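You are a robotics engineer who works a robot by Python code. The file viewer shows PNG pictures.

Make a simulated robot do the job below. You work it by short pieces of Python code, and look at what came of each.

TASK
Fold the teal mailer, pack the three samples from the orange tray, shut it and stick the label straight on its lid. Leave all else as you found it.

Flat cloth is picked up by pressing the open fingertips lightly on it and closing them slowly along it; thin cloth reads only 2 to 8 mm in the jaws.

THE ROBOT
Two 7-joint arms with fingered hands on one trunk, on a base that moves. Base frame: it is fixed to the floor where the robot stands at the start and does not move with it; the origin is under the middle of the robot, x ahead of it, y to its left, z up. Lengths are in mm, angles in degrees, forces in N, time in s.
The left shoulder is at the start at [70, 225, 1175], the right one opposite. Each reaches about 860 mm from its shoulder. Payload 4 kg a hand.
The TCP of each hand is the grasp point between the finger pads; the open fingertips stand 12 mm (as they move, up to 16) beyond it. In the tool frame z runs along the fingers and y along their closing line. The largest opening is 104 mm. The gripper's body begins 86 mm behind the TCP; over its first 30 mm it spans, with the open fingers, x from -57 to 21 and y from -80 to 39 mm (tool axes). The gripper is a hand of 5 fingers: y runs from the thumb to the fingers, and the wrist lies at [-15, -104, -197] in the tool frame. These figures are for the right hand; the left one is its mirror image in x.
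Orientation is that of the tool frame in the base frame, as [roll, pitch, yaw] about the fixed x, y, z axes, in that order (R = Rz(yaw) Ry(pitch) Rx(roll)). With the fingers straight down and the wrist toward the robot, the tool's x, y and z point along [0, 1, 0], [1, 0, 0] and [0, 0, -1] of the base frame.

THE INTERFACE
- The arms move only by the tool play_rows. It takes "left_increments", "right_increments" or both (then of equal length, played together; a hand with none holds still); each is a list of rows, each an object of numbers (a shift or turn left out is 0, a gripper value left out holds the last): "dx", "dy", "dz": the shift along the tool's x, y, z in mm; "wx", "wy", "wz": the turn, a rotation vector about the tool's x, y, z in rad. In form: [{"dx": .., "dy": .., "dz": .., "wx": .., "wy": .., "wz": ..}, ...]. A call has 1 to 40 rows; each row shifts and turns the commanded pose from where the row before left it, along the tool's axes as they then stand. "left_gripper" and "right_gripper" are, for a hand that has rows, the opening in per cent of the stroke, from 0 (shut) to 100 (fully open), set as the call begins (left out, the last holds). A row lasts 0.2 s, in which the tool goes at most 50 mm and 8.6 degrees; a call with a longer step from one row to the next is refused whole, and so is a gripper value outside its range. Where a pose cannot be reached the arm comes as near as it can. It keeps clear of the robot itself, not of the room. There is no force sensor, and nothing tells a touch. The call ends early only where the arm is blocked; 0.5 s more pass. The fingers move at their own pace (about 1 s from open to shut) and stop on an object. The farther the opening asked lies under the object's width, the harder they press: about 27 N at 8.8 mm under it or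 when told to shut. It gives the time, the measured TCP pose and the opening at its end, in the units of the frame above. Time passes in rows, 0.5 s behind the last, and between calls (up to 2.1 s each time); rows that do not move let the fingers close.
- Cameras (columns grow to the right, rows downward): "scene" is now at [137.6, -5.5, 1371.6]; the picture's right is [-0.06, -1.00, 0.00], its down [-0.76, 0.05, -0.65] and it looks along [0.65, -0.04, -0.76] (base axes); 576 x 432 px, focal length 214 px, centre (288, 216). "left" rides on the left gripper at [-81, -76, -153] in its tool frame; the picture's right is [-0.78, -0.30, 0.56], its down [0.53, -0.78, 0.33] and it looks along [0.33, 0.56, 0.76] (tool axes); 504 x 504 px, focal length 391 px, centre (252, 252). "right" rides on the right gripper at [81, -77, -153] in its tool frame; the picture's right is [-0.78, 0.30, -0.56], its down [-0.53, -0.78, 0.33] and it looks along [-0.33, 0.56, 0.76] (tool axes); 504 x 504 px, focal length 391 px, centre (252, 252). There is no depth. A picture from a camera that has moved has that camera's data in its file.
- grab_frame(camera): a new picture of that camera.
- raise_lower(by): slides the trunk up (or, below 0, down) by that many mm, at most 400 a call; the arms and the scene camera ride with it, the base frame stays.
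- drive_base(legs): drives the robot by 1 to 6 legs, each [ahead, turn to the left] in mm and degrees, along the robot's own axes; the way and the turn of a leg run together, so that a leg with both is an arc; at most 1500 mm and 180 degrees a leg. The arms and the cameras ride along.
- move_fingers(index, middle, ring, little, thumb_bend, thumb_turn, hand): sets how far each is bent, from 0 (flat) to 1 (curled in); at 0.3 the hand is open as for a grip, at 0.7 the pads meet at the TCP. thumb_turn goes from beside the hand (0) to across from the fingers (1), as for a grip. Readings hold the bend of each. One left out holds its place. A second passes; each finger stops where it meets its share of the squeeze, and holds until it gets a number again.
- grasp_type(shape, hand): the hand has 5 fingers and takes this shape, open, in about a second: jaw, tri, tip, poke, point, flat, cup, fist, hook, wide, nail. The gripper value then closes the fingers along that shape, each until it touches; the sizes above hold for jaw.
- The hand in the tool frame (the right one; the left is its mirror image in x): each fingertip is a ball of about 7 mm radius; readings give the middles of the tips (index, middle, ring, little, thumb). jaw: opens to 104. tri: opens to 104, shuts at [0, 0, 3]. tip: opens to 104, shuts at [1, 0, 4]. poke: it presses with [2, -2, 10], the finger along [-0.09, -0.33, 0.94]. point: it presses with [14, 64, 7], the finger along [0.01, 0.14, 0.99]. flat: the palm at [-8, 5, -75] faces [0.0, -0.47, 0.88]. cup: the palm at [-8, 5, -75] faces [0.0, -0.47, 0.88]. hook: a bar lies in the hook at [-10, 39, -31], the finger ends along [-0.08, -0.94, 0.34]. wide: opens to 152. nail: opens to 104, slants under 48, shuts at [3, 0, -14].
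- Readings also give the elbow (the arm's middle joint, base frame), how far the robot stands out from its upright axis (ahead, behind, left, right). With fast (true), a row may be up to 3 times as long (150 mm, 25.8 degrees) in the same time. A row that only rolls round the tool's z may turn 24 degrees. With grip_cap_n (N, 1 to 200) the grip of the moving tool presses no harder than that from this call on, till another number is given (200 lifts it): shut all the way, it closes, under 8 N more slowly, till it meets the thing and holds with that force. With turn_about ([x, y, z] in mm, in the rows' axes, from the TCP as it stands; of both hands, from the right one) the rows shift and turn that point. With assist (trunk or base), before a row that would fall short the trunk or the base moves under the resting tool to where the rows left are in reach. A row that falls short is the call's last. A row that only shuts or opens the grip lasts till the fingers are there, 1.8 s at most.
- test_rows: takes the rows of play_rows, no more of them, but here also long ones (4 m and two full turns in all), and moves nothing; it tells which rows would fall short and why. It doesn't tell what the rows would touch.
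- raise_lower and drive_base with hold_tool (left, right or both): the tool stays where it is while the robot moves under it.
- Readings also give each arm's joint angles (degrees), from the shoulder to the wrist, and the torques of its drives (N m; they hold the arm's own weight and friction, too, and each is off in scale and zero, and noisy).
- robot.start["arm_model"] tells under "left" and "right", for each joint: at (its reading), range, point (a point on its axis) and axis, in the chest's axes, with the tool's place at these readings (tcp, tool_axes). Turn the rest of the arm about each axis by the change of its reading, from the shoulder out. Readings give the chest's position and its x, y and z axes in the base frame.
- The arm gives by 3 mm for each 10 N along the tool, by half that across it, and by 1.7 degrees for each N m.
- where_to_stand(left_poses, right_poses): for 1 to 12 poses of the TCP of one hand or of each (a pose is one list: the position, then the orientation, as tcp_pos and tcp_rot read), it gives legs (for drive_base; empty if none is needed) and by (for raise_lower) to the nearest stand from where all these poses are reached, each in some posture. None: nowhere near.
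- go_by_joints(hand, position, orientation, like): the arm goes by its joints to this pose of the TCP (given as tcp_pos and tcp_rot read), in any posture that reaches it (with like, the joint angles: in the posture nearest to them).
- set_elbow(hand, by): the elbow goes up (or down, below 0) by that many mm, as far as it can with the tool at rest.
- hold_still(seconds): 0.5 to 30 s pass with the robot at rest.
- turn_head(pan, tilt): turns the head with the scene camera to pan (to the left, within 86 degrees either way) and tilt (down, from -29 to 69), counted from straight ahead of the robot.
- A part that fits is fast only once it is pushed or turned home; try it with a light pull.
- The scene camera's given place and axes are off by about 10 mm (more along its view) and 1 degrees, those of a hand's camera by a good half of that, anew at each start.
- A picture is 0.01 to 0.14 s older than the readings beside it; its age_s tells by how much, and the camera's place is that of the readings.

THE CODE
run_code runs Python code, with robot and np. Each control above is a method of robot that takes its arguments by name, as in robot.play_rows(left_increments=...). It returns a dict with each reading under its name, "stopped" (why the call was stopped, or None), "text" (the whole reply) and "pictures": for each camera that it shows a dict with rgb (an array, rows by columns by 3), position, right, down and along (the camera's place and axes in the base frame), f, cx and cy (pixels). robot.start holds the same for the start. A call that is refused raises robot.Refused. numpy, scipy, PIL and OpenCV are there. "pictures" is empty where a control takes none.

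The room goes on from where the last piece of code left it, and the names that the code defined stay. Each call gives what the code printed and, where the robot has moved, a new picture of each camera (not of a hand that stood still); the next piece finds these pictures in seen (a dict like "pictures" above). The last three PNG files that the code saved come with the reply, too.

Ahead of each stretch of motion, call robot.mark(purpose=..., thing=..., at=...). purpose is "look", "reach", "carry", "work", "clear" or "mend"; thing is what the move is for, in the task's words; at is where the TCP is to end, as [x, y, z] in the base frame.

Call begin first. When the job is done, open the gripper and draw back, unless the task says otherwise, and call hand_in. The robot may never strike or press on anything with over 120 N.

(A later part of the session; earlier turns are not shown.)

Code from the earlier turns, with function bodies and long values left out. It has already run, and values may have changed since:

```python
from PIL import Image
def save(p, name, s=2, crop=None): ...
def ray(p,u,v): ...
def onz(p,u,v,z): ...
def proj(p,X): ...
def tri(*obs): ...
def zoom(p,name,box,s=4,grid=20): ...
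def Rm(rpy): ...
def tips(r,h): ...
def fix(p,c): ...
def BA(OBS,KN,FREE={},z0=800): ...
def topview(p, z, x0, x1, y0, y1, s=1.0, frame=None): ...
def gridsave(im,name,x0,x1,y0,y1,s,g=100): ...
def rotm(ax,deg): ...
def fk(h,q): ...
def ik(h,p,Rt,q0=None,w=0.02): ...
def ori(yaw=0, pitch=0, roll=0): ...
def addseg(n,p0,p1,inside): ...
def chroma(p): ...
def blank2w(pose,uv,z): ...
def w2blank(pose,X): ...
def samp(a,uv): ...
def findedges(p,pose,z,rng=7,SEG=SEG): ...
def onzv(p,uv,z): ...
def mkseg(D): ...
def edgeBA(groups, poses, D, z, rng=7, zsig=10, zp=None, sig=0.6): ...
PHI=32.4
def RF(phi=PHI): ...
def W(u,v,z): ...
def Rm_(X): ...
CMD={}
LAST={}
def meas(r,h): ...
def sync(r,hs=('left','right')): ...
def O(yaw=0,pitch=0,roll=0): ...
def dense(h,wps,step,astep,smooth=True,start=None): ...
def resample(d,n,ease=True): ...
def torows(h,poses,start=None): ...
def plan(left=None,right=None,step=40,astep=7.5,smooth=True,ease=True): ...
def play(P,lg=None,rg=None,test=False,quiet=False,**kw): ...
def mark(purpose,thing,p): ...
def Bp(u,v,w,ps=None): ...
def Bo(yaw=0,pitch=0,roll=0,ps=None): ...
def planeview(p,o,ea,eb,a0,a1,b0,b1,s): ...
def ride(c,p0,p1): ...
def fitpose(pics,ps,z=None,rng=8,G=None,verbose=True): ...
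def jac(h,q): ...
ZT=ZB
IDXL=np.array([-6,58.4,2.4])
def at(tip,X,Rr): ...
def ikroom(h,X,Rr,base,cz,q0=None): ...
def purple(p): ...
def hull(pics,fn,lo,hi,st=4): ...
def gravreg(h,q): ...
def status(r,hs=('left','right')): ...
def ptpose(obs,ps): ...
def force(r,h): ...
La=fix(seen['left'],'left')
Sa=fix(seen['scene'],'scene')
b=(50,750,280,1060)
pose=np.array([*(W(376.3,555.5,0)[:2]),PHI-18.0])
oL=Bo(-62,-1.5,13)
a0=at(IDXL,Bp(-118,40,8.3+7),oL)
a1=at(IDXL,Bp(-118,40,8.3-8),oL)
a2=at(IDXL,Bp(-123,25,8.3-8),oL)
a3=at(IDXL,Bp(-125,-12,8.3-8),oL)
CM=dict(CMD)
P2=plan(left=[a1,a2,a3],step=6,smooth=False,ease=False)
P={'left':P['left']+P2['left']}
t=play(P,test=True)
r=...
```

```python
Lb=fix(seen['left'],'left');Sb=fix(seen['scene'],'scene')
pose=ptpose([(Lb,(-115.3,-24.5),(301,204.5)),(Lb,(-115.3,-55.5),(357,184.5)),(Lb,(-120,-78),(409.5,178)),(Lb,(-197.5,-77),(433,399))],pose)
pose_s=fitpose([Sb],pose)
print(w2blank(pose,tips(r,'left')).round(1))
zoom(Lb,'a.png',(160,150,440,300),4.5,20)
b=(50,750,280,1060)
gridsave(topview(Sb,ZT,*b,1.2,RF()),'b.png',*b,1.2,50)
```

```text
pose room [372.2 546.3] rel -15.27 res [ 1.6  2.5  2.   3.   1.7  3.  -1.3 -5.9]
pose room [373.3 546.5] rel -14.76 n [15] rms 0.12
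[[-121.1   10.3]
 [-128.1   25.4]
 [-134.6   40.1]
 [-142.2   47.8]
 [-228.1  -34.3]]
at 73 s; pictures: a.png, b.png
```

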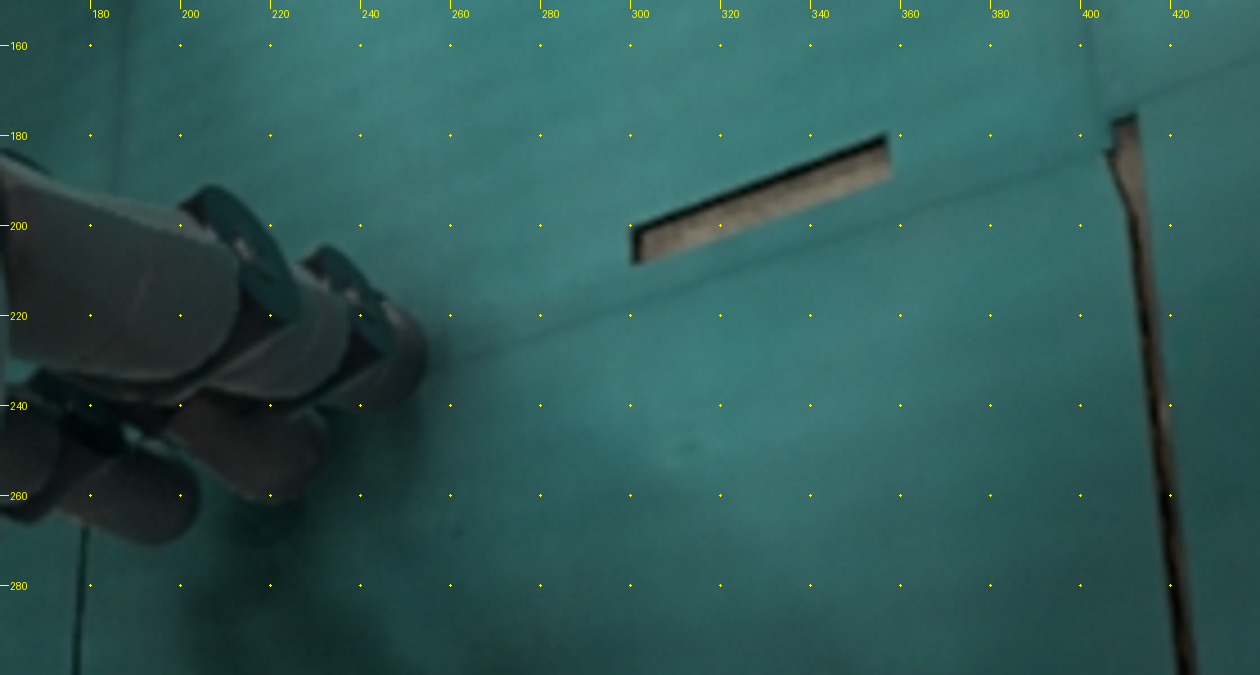

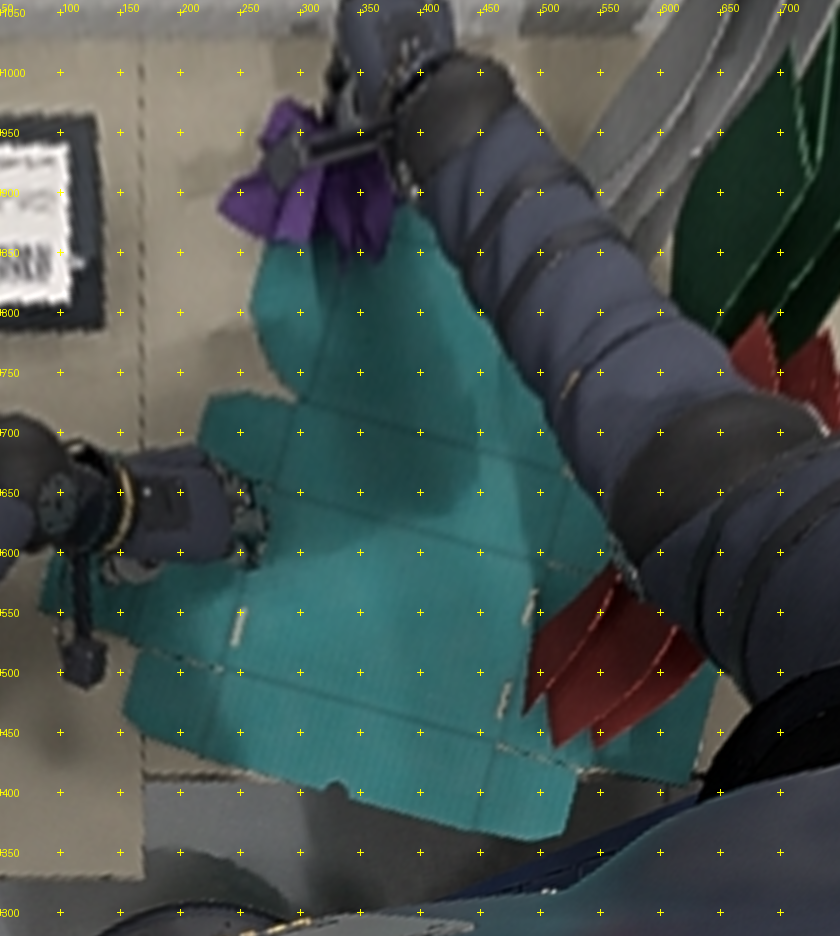

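```python
r=LAST['r']
cl=(CMD['left'][0]+W(2,3,-4),CMD['left'][1])
g1=(W(312,940,868),O(10,24)); 
P=plan(left=[cl],step=4,ease=False)
P={'left':P['left']+[cl]*8,'right':[CMD['right']]*len(P['left'])+resample(dense('right',[g1],8,7),8)}
t=play(P,test=True)
if 'short' not in t['text']:
    mark("mend","purple cloth caught in the teal mailer",g1[0])
    r=play(P)
```

```text
10 rows: every row is in reach
left fingertips at the last pose, as now bent (base frame): [[630.0, 104.0, 775.0], [644.0, 110.0, 779.0], [656.0, 121.0, 787.0], [662.0, 130.0, 809.0], [557.0, 187.0, 782.0]]
right fingertips at the last pose, as now bent (base frame): [[960.0, 247.0, 864.0], [974.0, 234.0, 864.0], [979.0, 219.0, 867.0], [988.0, 205.0, 878.0], [955.0, 233.0, 860.0]]
t 77.3 stopped None chest z 1332.5
  left room [199.2 587.1 792.1] err [1.8 6.6 9.6] aerr [ 1.2 -2.1  0.8] F [-0.8  3.  17.5] open 93.8 elbow [ -78.  308. 1096.] q [44, 2, -84, 60, 70, -36, -57]
  right room [312.5 935.3 863.6] err [ 0.5 -4.7 -4.4] aerr [-0.9  0.  -0.1] F [  1.  -16.1   1.3] open 0.0 elbow [ 446.  482. 1094.] q [36, 20, -19, 43, 2, -18, 29]
at 77 s; pictures: scene, right, left
```

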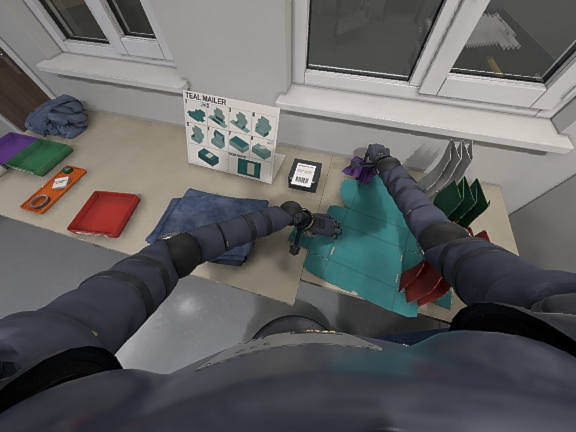

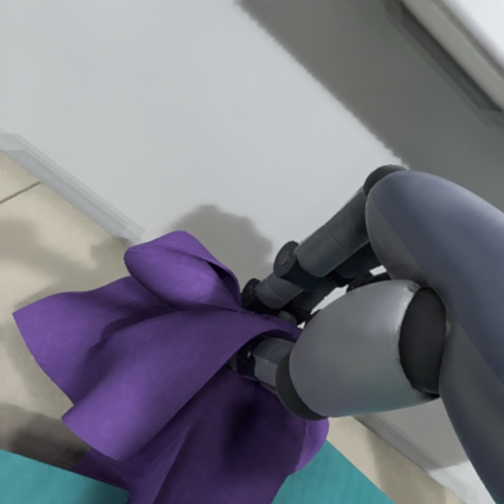

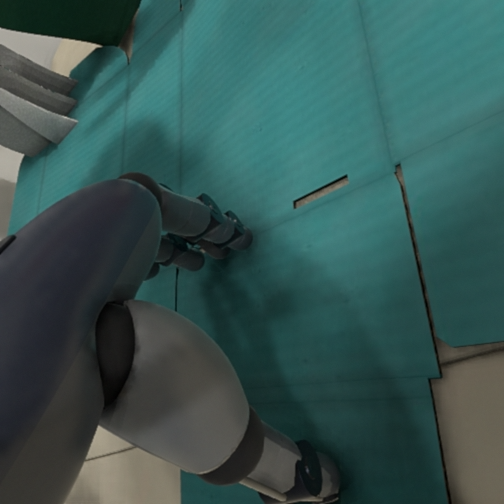

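```python
Lc=fix(seen['left'],'left');Sc=fix(seen['scene'],'scene');Rc=fix(seen['right'],'right')
pose=ptpose([(Lc,(-115.3,-24.5),(294,205.5)),(Lc,(-115.3,-55.5),(347.5,179)),(Lc,(-120,-78),(397.5,167)),(Lc,(-197.5,-77),(441,378))],pose)
print(w2blank(pose,tips(r,'left')).round(1))
zoom(Sc,'a.png',(320,135,410,225),11,10)
im=np.clip((Rc['rgb']/255.)**.6*255,0,255).astype(np.uint8); zoom({'rgb':im},'b.png',(0,330,340,504),4,20)
print(r['right_joint torques'],r['left_joint torques'])
```

```text
pose room [375.5 567.8] rel -9.11 res [ 1.9  1.9  2.   3.1  1.9  2.6 -1.8 -5.1]
[[-124.6    8.2]
 [-125.    22.3]
 [-130.1   37.5]
 [-137.1   45.9]
 [-233.7  -29.4]]
[25.29, 5.04, 4.2, 6.37, -0.43, 2.29, -0.01] [6.22, 0.66, -1.74, -0.31, -0.28, -1.54, -0.24]
at 77 s; pictures: a.png, b.png
```

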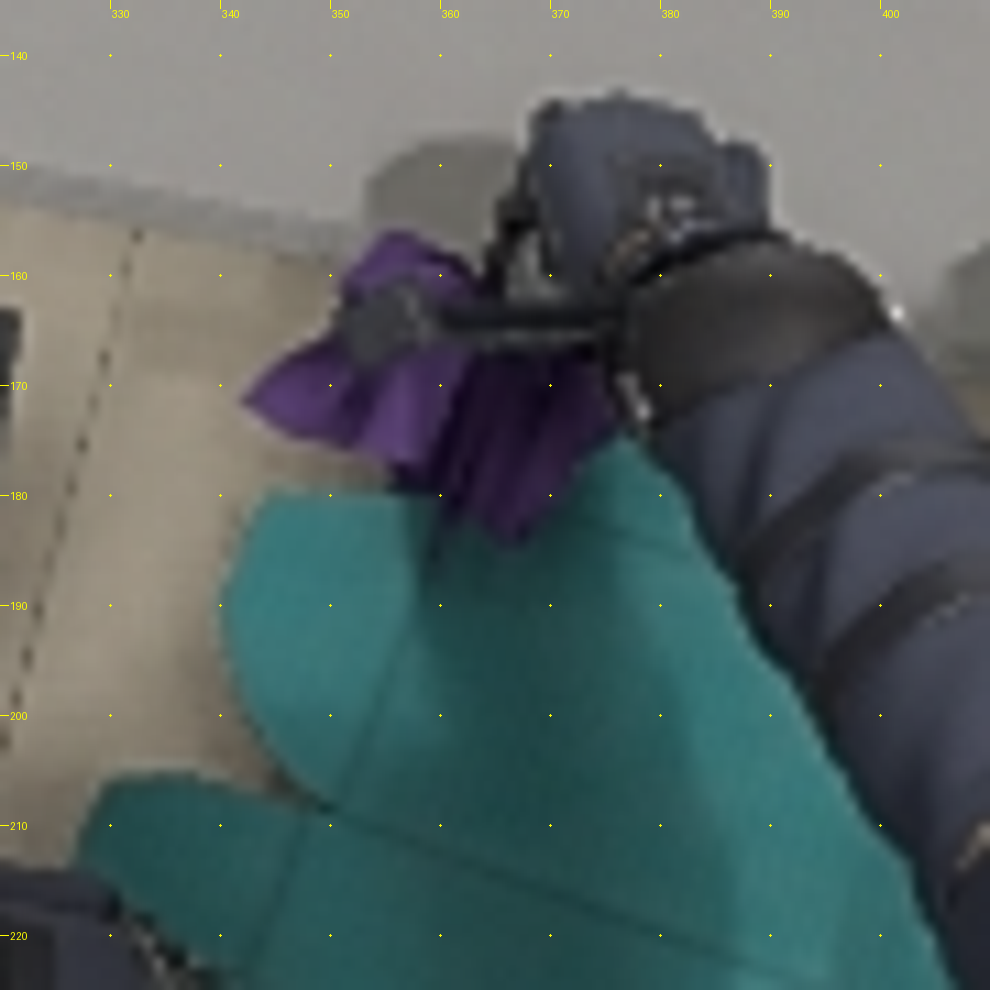

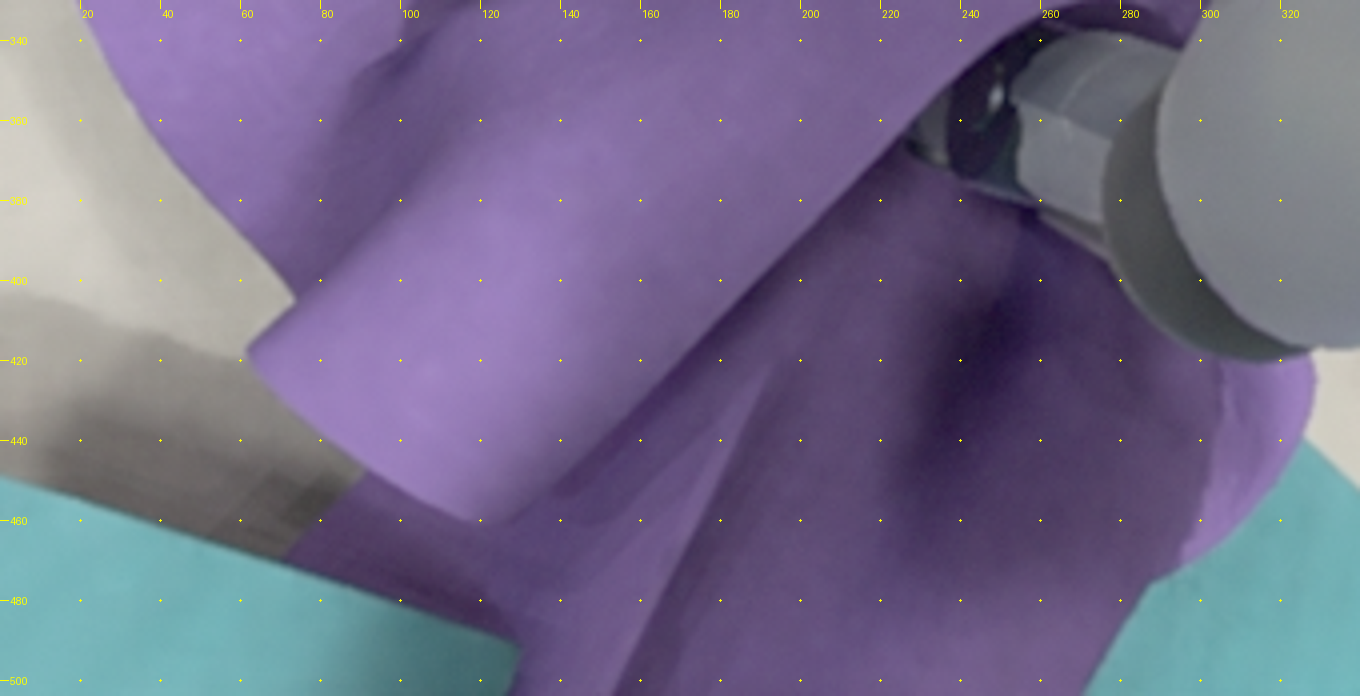

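```python
r=robot.hold_still(seconds=3); LAST['r']=r; status(r); print(r['right_joint torques'])
Rd=robot.grab_frame(camera='right')['pictures']['right'];Sd=robot.grab_frame(camera='scene')['pictures']['scene']
g=lambda p:np.clip((p['rgb']/255.)**.6*255,0,255).astype(np.uint8)
Image.fromarray(np.vstack([g(Rc)[380:,:340],g(Rd)[380:,:340]])).resize((1020,744),Image.BICUBIC).save('a.png')
```

```text
t 82.4 stopped None chest z 1332.5
  left room [200.  586.4 791.9] err [2.6 5.9 9.4] aerr [ 1.3 -2.2  0.6] F [ 0.2  4.4 18.9] open 91.7 elbow [ -78.  308. 1096.] q [44, 2, -84, 60, 70, -36, -57]
  right room [312.6 935.6 863.1] err [ 0.6 -4.4 -4.9] aerr [-1.   0.  -0.1] F [  0.5 -15.    0.2] open 0.0 elbow [ 446.  482. 1094.] q [36, 20, -19, 43, 2, -18, 29]
[25.15, 5.25, 4.37, 6.6, -0.48, 2.33, 0.01]
at 83 s; pictures: scene, a.png
```

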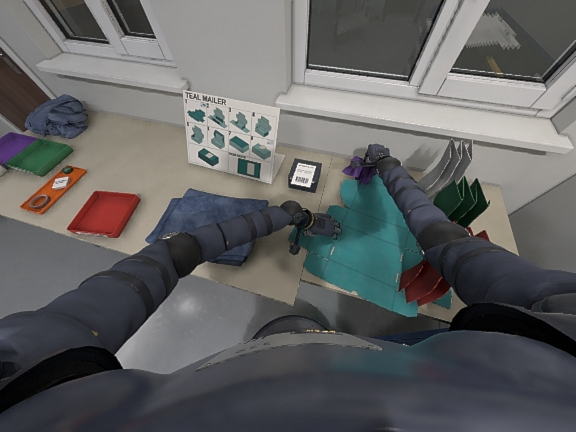

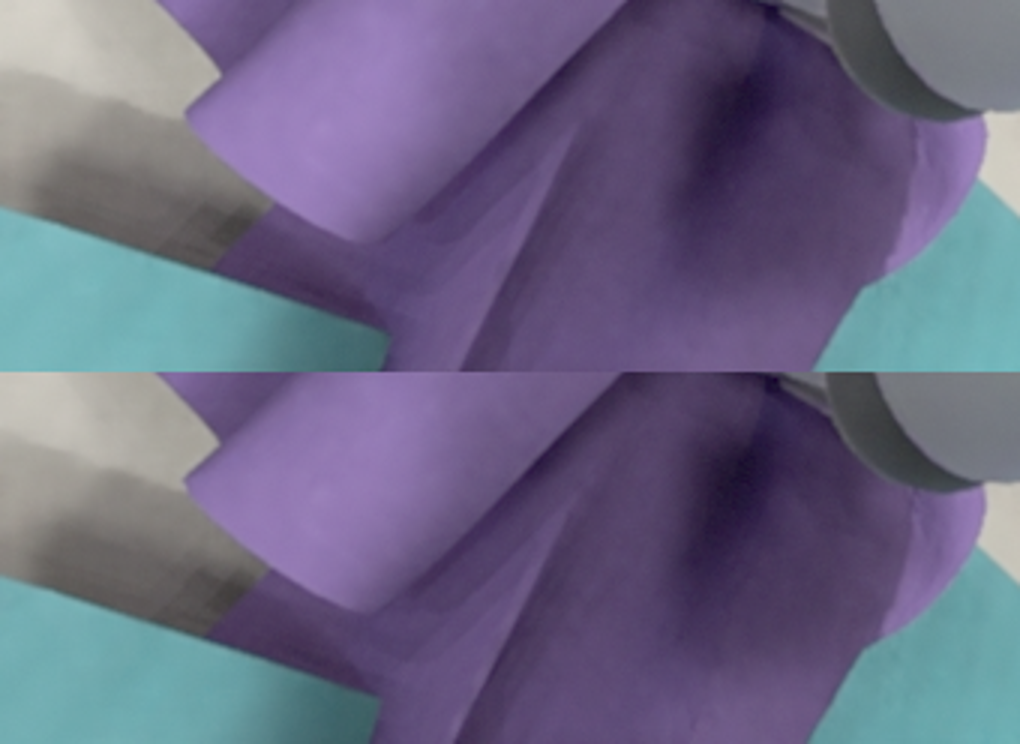

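```python
cl=(CMD['left'][0]+W(0,-3,-4),CMD['left'][1])
g1=(W(312,954,874),O(10,26))
P={'left':[cl]*7,'right':[CMD['right']]+resample(dense('right',[g1],4,7,False),4,False)+[g1]*2}
t=play(P,test=True)
if 'short' not in t['text']:
    mark("mend","purple cloth caught in the teal mailer",g1[0])
    r=play(P); print(r['right_joint torques'])
```

```text
7 rows: every row is in reach
left fingertips at the last pose, as now bent (base frame): [[626.0, 102.0, 771.0], [641.0, 109.0, 775.0], [654.0, 119.0, 783.0], [659.0, 128.0, 805.0], [553.0, 186.0, 778.0]]
right fingertips at the last pose, as now bent (base frame): [[972.0, 255.0, 871.0], [986.0, 242.0, 870.0], [991.0, 227.0, 873.0], [1000.0, 213.0, 884.0], [966.0, 241.0, 864.0]]
t 87.0 stopped None chest z 1332.2
  left room [200.9 585.7 793.5] err [ 3.5  8.2 15. ] aerr [ 1.7 -2.2  0.8] F [-0.   8.3 23.6] open 92.1 elbow [ -79.  303. 1095.] q [44, 2, -84, 61, 69, -35, -57]
  right room [311.8 946.7 869.4] err [-0.2 -7.3 -4.6] aerr [-0.9  0.4  0.2] F [  0.8 -29.9   3.6] open 0.0 elbow [ 437.  492. 1098.] q [38, 20, -19, 39, 1, -14, 29]
[29.82, 7.27, 5.38, 7.39, -0.7, 3.05, -0.1]
at 87 s; pictures: scene, right
```

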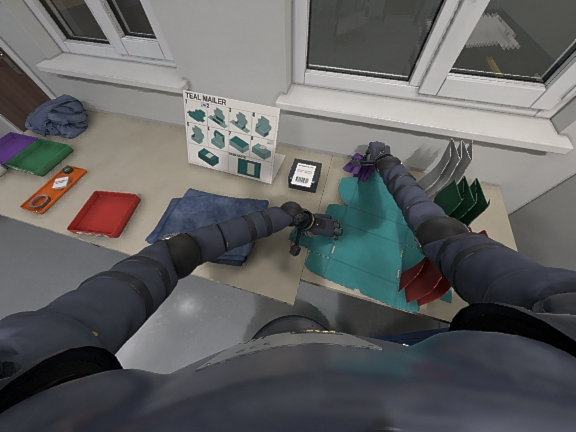

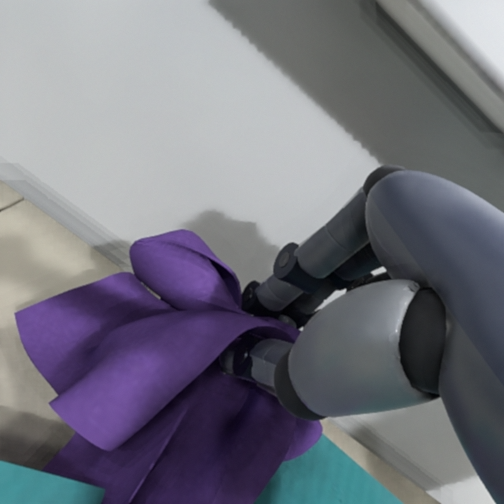

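```python
Le=fix(robot.grab_frame(camera='left')['pictures']['left'],'left');Se=fix(seen['scene'],'scene');Re=fix(seen['right'],'right')
zoom(Le,'a.png',(160,130,504,420),3.5,20)
zoom(Se,'b.png',(320,135,410,225),9,10)
print(r['left_fingertips'])
```

```text
[[-5.3, 54.0, 3.4], [11.2, 58.9, 3.7], [28.1, 60.3, 0.3], [43.5, 56.9, -19.5], [1.5, -55.9, 1.2]]
at 89 s; pictures: a.png, b.png
```

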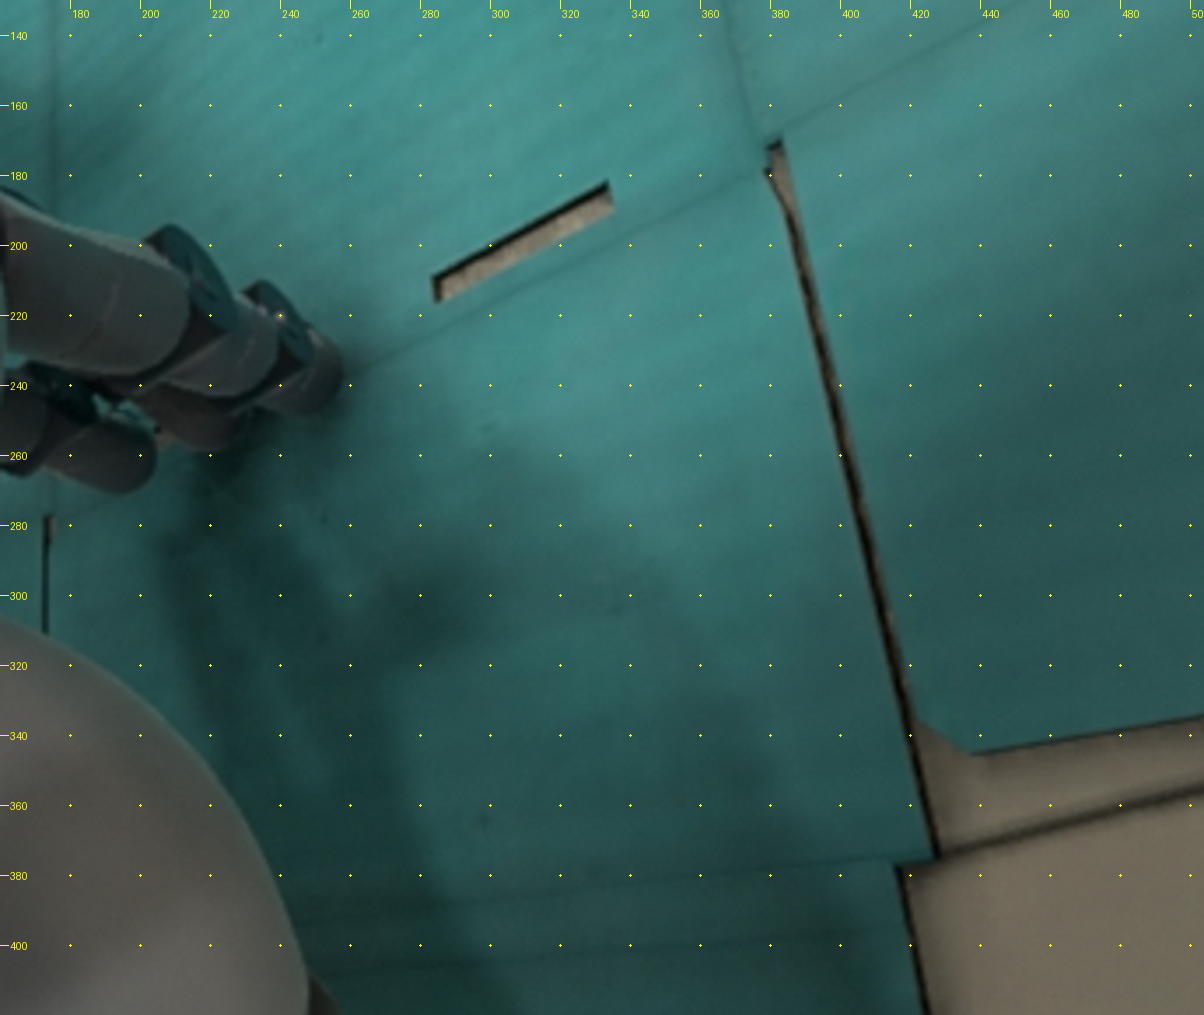

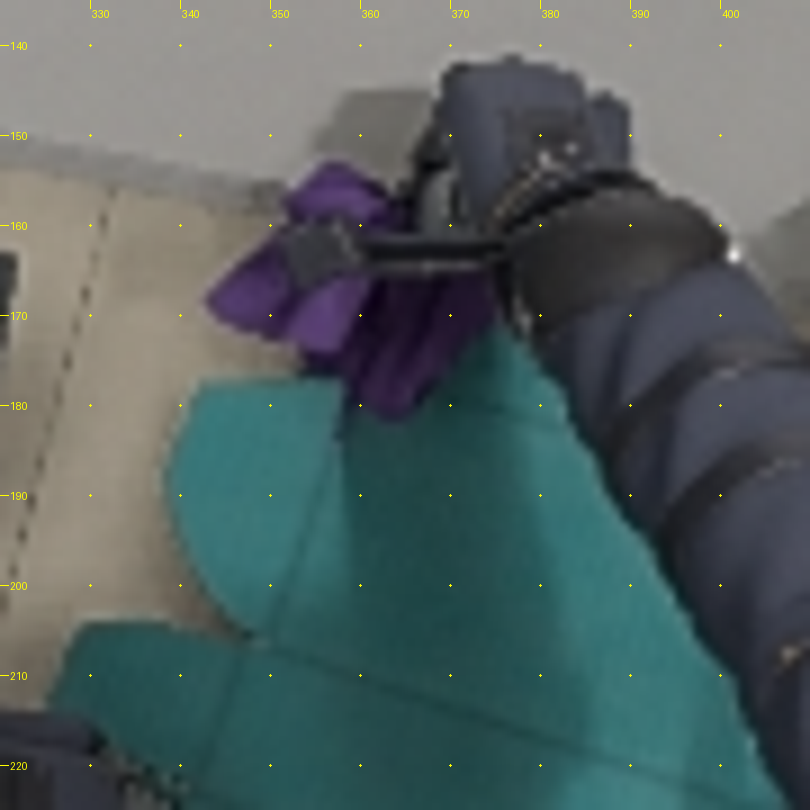

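```python
pose=ptpose([(Le,(-115.3,-24.5),(284.5,212.5)),(Le,(-115.3,-55.5),(334.5,185.5)),(Le,(-120,-78),(381,173)),(Le,(-199,-77),(427,375.5)),(Le,(-122,78.7),(173.7,278))],pose)
print('grip in box',w2blank(pose,CMD['right'][0]).round(),w2blank(pose,tips(r,'left')).round(1))
pose0=pose.copy()
pm=np.array([*(W(355,490,0)[:2]),PHI-2]);pT=np.array([*(W(300,472,0)[:2]),PHI+.5])
c0=(CMD['left'][0]+W(0,3,6),CMD['left'][1])
gr=(Bp(-108,345,62),Bo(14,18))
def seqs(h,wps,ns):
    out=[];s=CMD[h]
    for w,n in zip(wps,ns):
        w=w if isinstance(w,list) else [w]
        out+=resample(dense(h,w,10,5,True,s),n,n>3); s=w[-1]
    return out
P={'left':seqs('left',[c0,[ride(c0,pose0,pm),ride(c0,pose0,pT)]],[3,13]),'right':seqs('right',[gr,[ride(gr,pose0,pm),ride(gr,pose0,pT)]],[3,13])}
t=play(P,test=True)
if 'short' not in t['text']:
    mark("carry","teal mailer",P['left'][-1][0])
    r=play(P)
```

```text
pose room [377.1 578.5] rel -7.21 res [ 1.3  0.3  1.5  1.4  1.5  0.6 -2.2 -2.2  0.7  1.6]
grip in box [[-112.  364.]] [[-123.    -2.1]
 [-123.5   14.7]
 [-127.2   29.9]
 [-134.    38.2]
 [-229.3  -30.9]]
16 rows: every row is in reach
left fingertips at the last pose, as now bent (base frame): [[483.0, 102.0, 776.0], [497.0, 112.0, 780.0], [508.0, 123.0, 788.0], [512.0, 133.0, 810.0], [402.0, 177.0, 783.0]]
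right fingertips at the last pose, as now bent (base frame): [[788.0, 282.0, 838.0], [800.0, 271.0, 838.0], [810.0, 258.0, 842.0], [821.0, 246.0, 854.0], [782.0, 268.0, 834.0]]
t 95.6 stopped None chest z 1332.0
  left room [125.4 450.7 791.9] err [3.8 0.8 7.4] aerr [ 1.2 -1.8 -0.3] F [ 4.4  2.4 13. ] open 90.1 elbow [-187.  195. 1082.] q [34, 28, -84, 96, 42, -35, -29]
  right room [191.2 815.2 840. ] err [ 2.2 -0.9 -3. ] aerr [ 0.1  0.2 -0. ] F [ 0.2 -1.8  0.7] open 0.0 elbow [ 418.  408. 1040.] q [22, 11, -19, 67, -13, -36, 37]
at 96 s; pictures: scene, right, left
```

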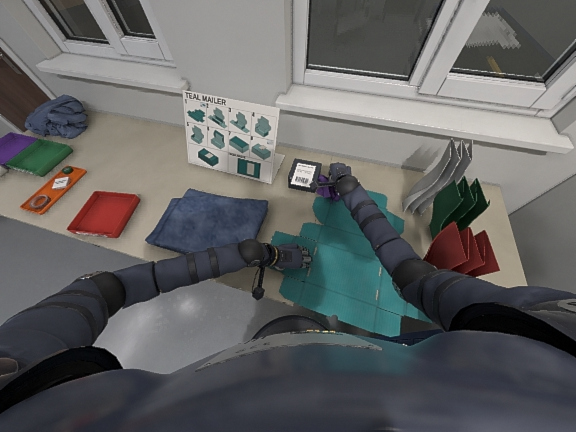

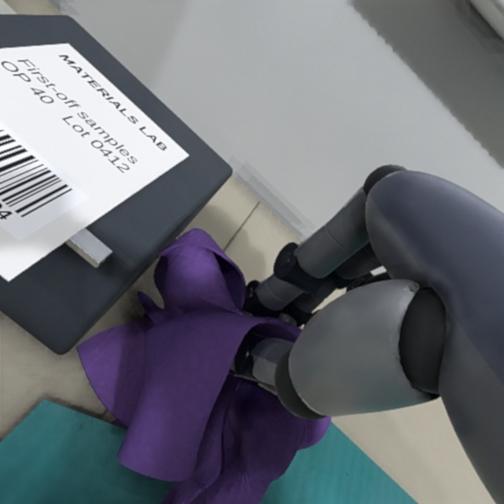

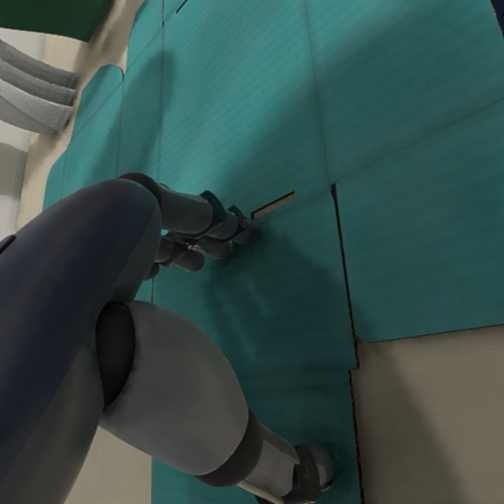

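```python
Lg=fix(seen['left'],'left');Sg=fix(seen['scene'],'scene');Rg=fix(seen['right'],'right');RLab=seen['right']
pose=ptpose([(Lg,(-115.3,-24.5),(252.5,216)),(Lg,(-115.3,-55.5),(294,196)),(Lg,(-120,-78),(334,185)),(Lg,(-199,-77),(357.5,368))],pT)
ps=fitpose([Sg],pose)
print(w2blank(pose,tips(r,'left')).round(1))
print('wing corner',w2blank(pose,onz(Rg,45,400,ZT)).round(1), w2blank(pose,onz(Rg,125,430,ZT)).round(1))
b=(-50,650,280,960)
gridsave(topview(Sg,ZT,*b,1.3,RF()),'a.png',*b,1.3,50)
```

```text
pose room [310.9 484.7] rel -2.77 res [ 0.2  1.   1.6 -0.   0.2  1.6 -0.6 -1.8]
pose room [308.6 481.8] rel -2.94 n [38] rms 0.2
[[-128.2  -27.8]
 [-132.6  -11.3]
 [-136.8    3.8]
 [-143.8   12.1]
 [-236.   -62.6]]
wing corner [[-179.6  275.2]] [[-145.3  287.4]]
at 96 s; pictures: a.png
```

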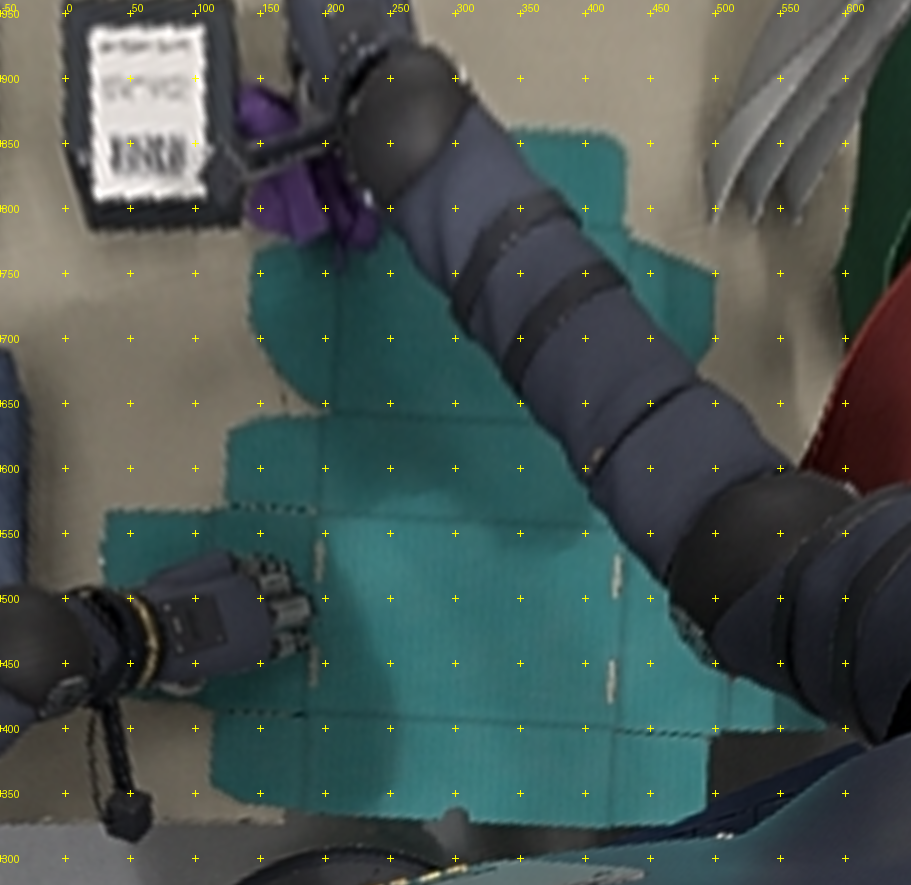

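```python
pose=np.array([*(W(310,483.5,0)[:2]),PHI-2.85])
oW=Bo(-55,2,14)
tg=at(IDXL,Bp(-126,232,8.3-7),oW); hv=at(IDXL,Bp(-128,222,8.3+22),oW)
mark("mend","lid wing of the teal mailer, beside the caught cloth",tg[0])
r=play(plan(left=[(CMD['left'][0]+W(0,10,32),CMD['left'][1]),at(IDXL,Bp(-128,120,8.3+28),oW)],step=35,smooth=4),quiet=True)
r=robot.raise_lower(by=-70,hold_tool='both'); status(r); sync(r)
P=plan(left=[hv],step=30); CM=dict(CMD);CMD['left']=hv; P2=plan(left=[tg],step=8,ease=False);CMD.update(CM)
P={'left':P['left']+P2['left']}
t=play(P,test=True)
if 'short' not in t['text']: r=play(P)
```

```text
t 99.4 stopped None chest z 1262.9
  left room [132.9 579.7 821. ] err [-2.7 -3.7  1.9] aerr [ 0.  -0.2 -0.1] F [-1.2 -0.6  1.5] open 101.7 elbow [-155.  266. 1032.] q [43, 17, -74, 91, 42, -48, -16]
  right room [190.5 817.3 840.6] err [ 1.5  1.2 -2.4] aerr [ 0.   0.2 -0. ] F [ 0.4 -1.8  1. ] open 0.0 elbow [435. 423. 976.] q [23, 14, -21, 80, -6, -48, 34]
9 rows: every row is in reach
left fingertips at the last pose, as now bent (base frame): [[715.0, 222.0, 782.0], [723.0, 237.0, 785.0], [730.0, 250.0, 793.0], [731.0, 261.0, 815.0], [611.0, 278.0, 780.0]]
t 101.6 stopped None chest z 1261.7
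  left room [145.3 696.  790.9] err [2.1 0.8 6.8] aerr [ 0.6 -0.8 -0.1] F [-0.7 -1.4  9.9] open 101.7 elbow [ -70.  341. 1063.] q [52, -1, -75, 51, 64, -36, -41]
at 102 s; pictures: scene, left
```

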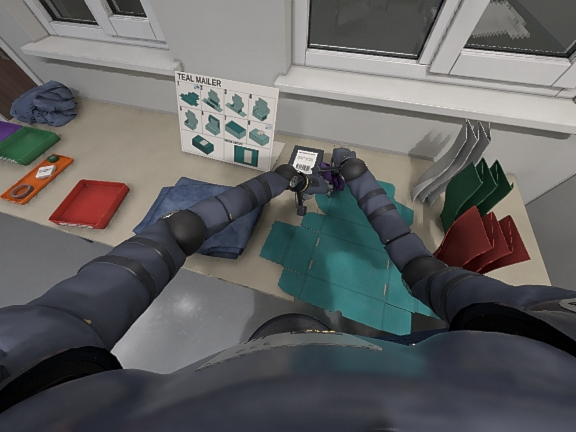

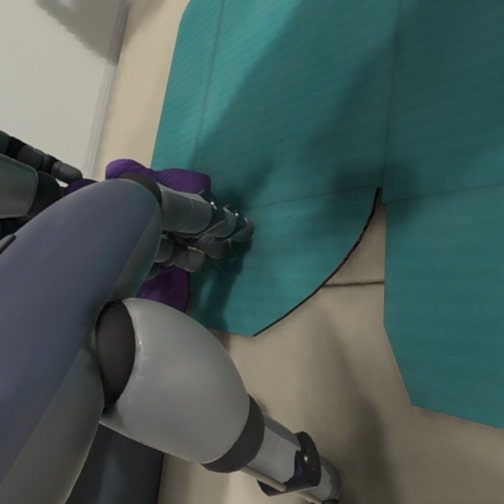

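```python
oW=Bo(-55,-1,14); cl=at(IDXL,Bp(-126,232,8.3-10),oW)
g1=(Bp(-92,318,92),Bo(18,15)); g2=(Bp(-86,305,108),Bo(18,15))
P={'left':[cl]*9,'right':seqs('right',[g1,g2],[5,4])}
t=play(P,test=True)
if 'short' not in t['text']:
    mark("mend","purple cloth caught in the teal mailer",g2[0])
    r=play(P); print(r['right_joint torques'])
```

```text
9 rows: every row is in reach
left fingertips at the last pose, as now bent (base frame): [[716.0, 221.0, 780.0], [724.0, 236.0, 782.0], [730.0, 250.0, 790.0], [732.0, 260.0, 812.0], [609.0, 277.0, 784.0]]
right fingertips at the last pose, as now bent (base frame): [[794.0, 228.0, 886.0], [807.0, 216.0, 886.0], [817.0, 203.0, 889.0], [828.0, 191.0, 901.0], [788.0, 213.0, 882.0]]
t 104.0 stopped None chest z 1262.9
  left room [152.  697.3 796.1] err [ 8.4  2.6 12. ] aerr [ 2.  -2.5 -0.2] F [ 4.8  0.1 16.4] open 96.2 elbow [ -69.  346. 1070.] q [53, -2, -78, 52, 63, -36, -36]
  right room [240.  787.6 887.2] err [ 0.7 -4.8 -1.8] aerr [-0.4 -0.3  0.1] F [ -2.6  -1.1 -10.4] open 0.0 elbow [488. 415. 979.] q [20, 22, -18, 95, 4, -61, 29]
[20.96, 4.16, 7.02, 8.05, -1.17, 1.96, -0.04]
at 104 s; pictures: scene, right, left
```

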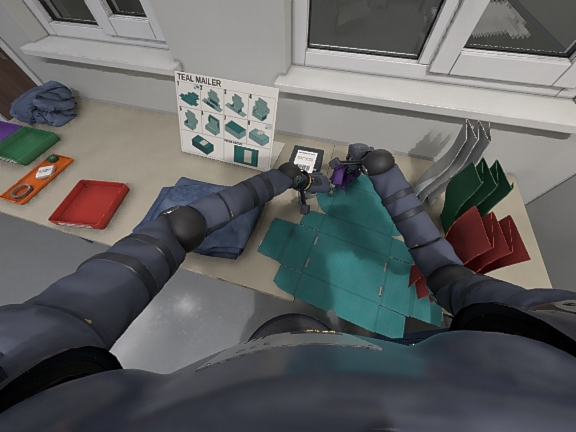

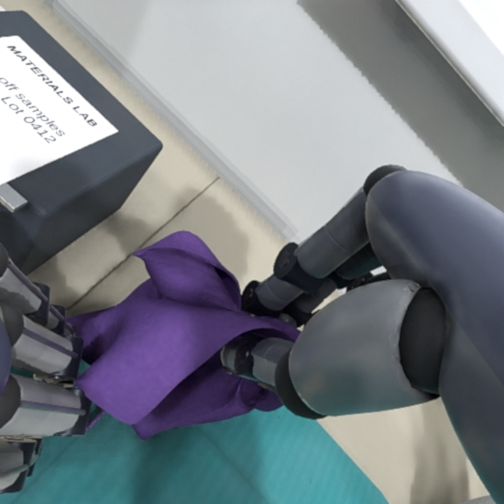

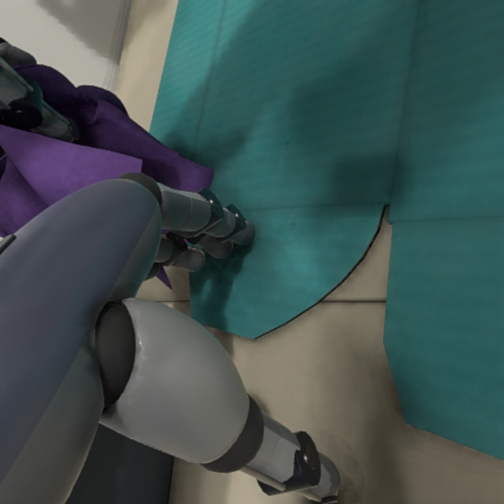

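```python
Lh=fix(seen['left'],'left');Rh=fix(seen['right'],'right');Sh=fix(seen['scene'],'scene')
zoom({'rgb':g(Lh)},'a.png',(60,80,280,320),5,20)
zoom({'rgb':g(Rh)},'b.png',(30,270,300,470),4.5,20)
zoom({'rgb':g(Sh)},'c.png',(300,140,380,220),10,10)
```

```text
at 104 s; pictures: a.png, b.png, c.png
```

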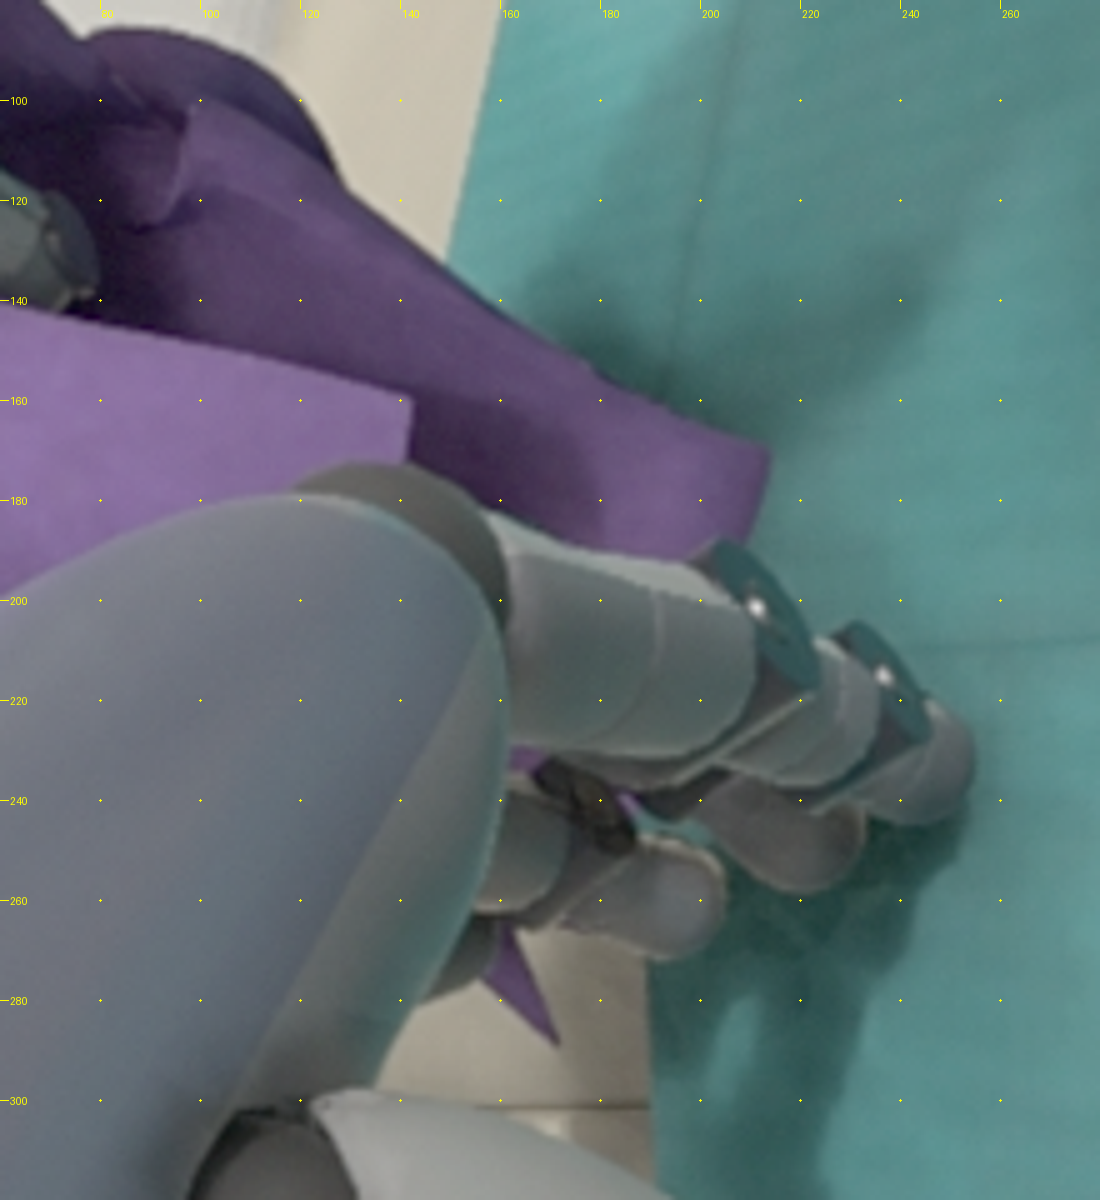

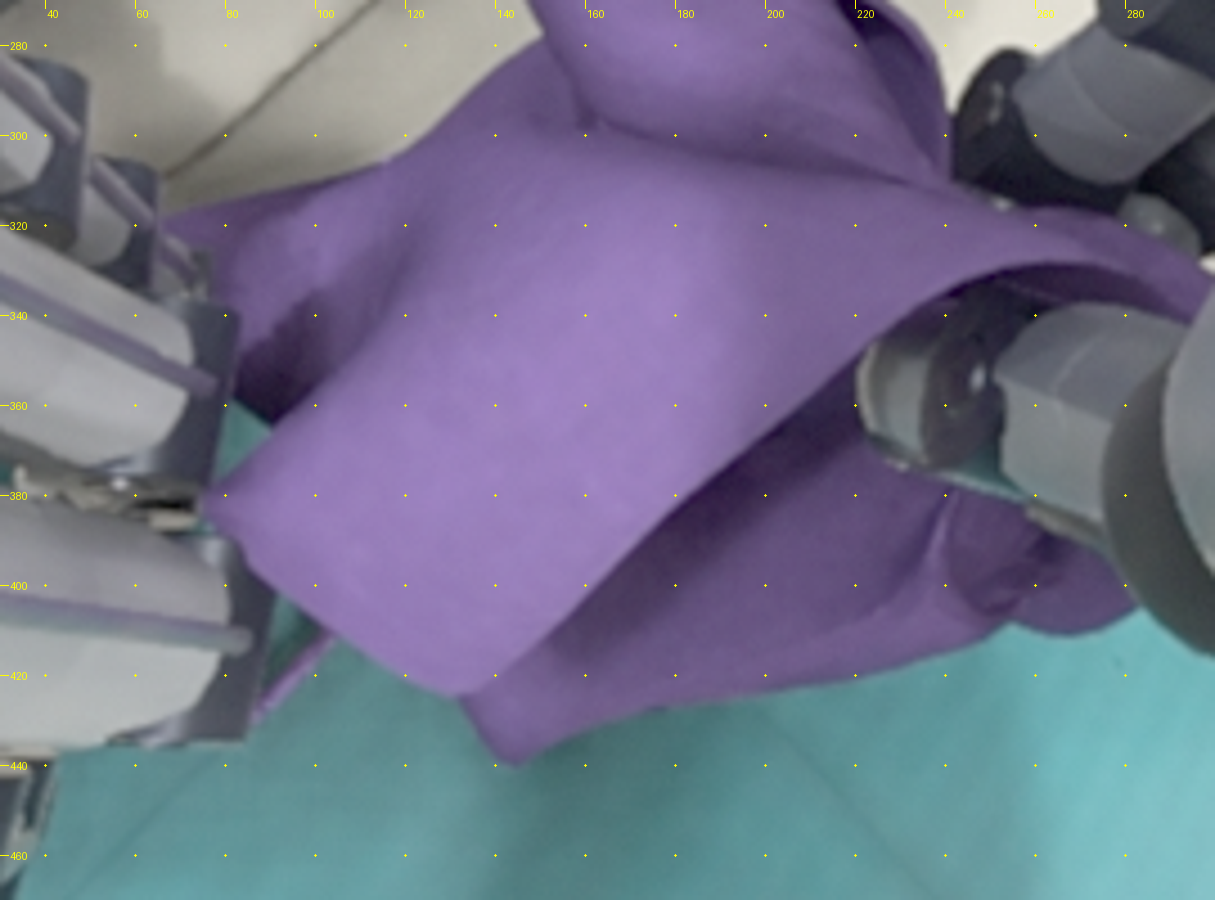

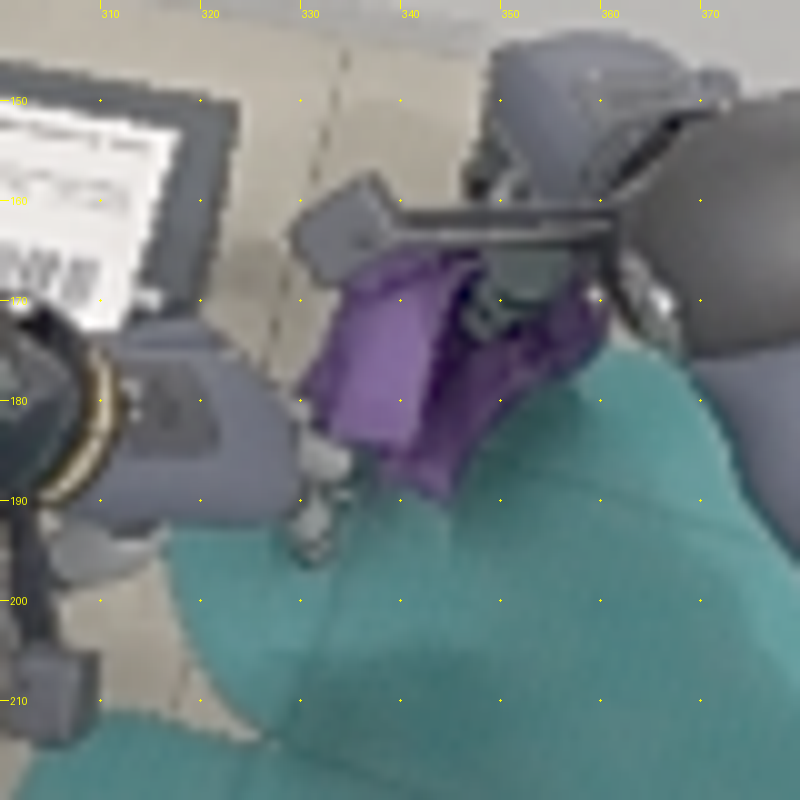

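```python
cl=(CMD['left'][0]+W(4,1,-7),CMD['left'][1])
g2=(CMD['right'][0]+W(-6,-6,14),CMD['right'][1])
P={'left':seqs('left',[cl],[3])+[cl]*12,'right':seqs('right',[g2],[5])+[g2]*10}
mark("mend","purple cloth caught in the teal mailer",g2[0])
r=play(P); print(r['right_joint torques'])
```

```text
t 107.6 stopped None chest z 1261.8
  left room [156.3 702.3 795.6] err [ 8.7  6.6 18.5] aerr [ 2.8 -3.5 -0.3] F [ 3.1 -0.9 26.7] open 101.1 elbow [ -68.  351. 1073.] q [55, -2, -81, 50, 67, -33, -37]
  right room [233.7 785.1 901.6] err [ 0.5 -1.3 -1.4] aerr [-0.  -0.2 -0.1] F [  0.1  -2.3 -15.7] open 0.0 elbow [481. 417. 981.] q [20, 22, -18, 97, 4, -63, 29]
[25.41, 2.86, 7.43, 10.43, -1.22, 3.14, 0.17]
at 108 s; pictures: scene, right, left
```

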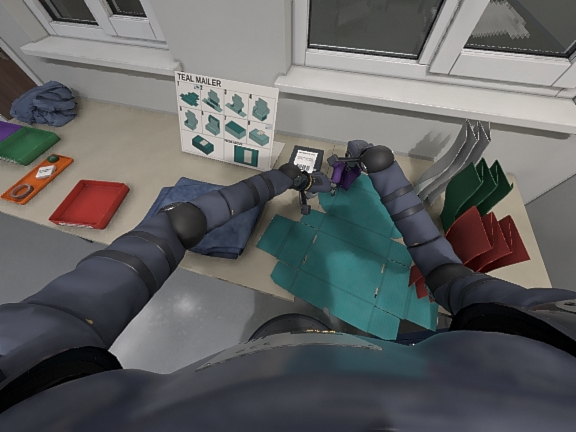

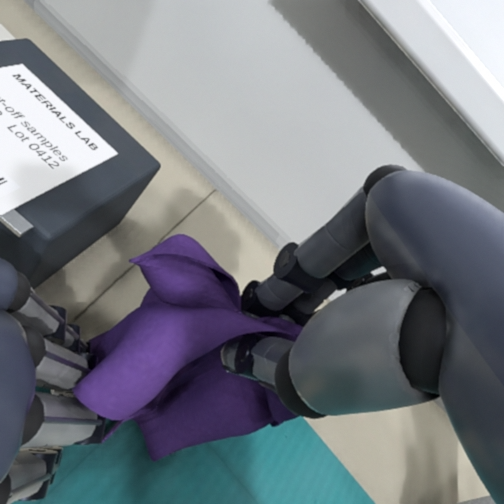

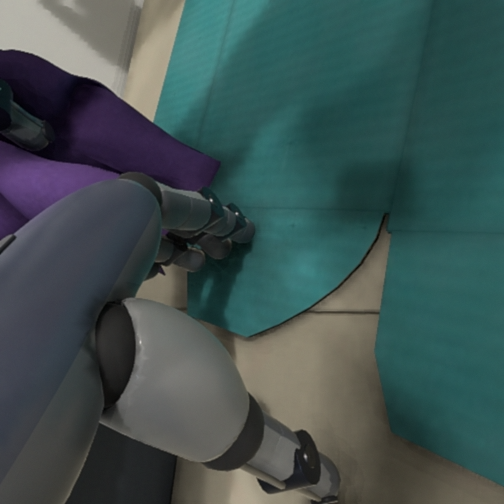

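```python
Li=fix(seen['left'],'left');Si=fix(seen['scene'],'scene')
pose=fitpose([Si],np.array([*(W(302,490,0)[:2]),PHI-8]),rng=14)
def thumb(h,op):
    return np.array([.5 if h=='left' else 0,-8-.5*op*1.04,2.6])
oT=O(-72,32,25)
hv=at(thumb('left',50),Bp(-215,205,42),oT)
g0=(CMD['right'][0]+W(0,0,-12),CMD['right'][1]); g1=(Bp(-105,272,150),O(28,18))
pl,_=meas(r,'left')
P={'left':seqs('left',[(pl+W(-8,-4,12),CMD['left'][1]),[(pl+W(-45,-10,35),O(-68,15,20)),hv]],[3,9]),'right':seqs('right',[g0,g0,g1],[2,4,6])}
t=play(P,test=True)
if 'short' not in t['text']:
    mark("mend","lid wing of the teal mailer",hv[0])
    r=play(P,lg=50); print(r['left_fingertips'])
```

```text
pose room [ 72.7 563.8] rel -32.01 n [3] rms 0.03
12 rows: left hand would fall short: row 8, 9, 10, 11, 12 (row 8: the arm is stretched; short by 12.0 mm and 1.0 degrees; no clear posture reaches the last pose from here; it does with the base 100.0 mm ahead and 0.0 to the left and the trunk moved by -300.0; with assist the robot looks for a place from which the rows are in reach)
left fingertips at the last pose, as now bent (base frame): [[762.0, 387.0, 865.0], [774.0, 398.0, 872.0], [781.0, 410.0, 883.0], [776.0, 424.0, 902.0], [705.0, 476.0, 812.0]]
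right fingertips at the last pose, as now bent (base frame): [[782.0, 352.0, 928.0], [796.0, 343.0, 927.0], [809.0, 333.0, 931.0], [822.0, 324.0, 943.0], [780.0, 338.0, 923.0]]
at 108 s; pictures: scene
```

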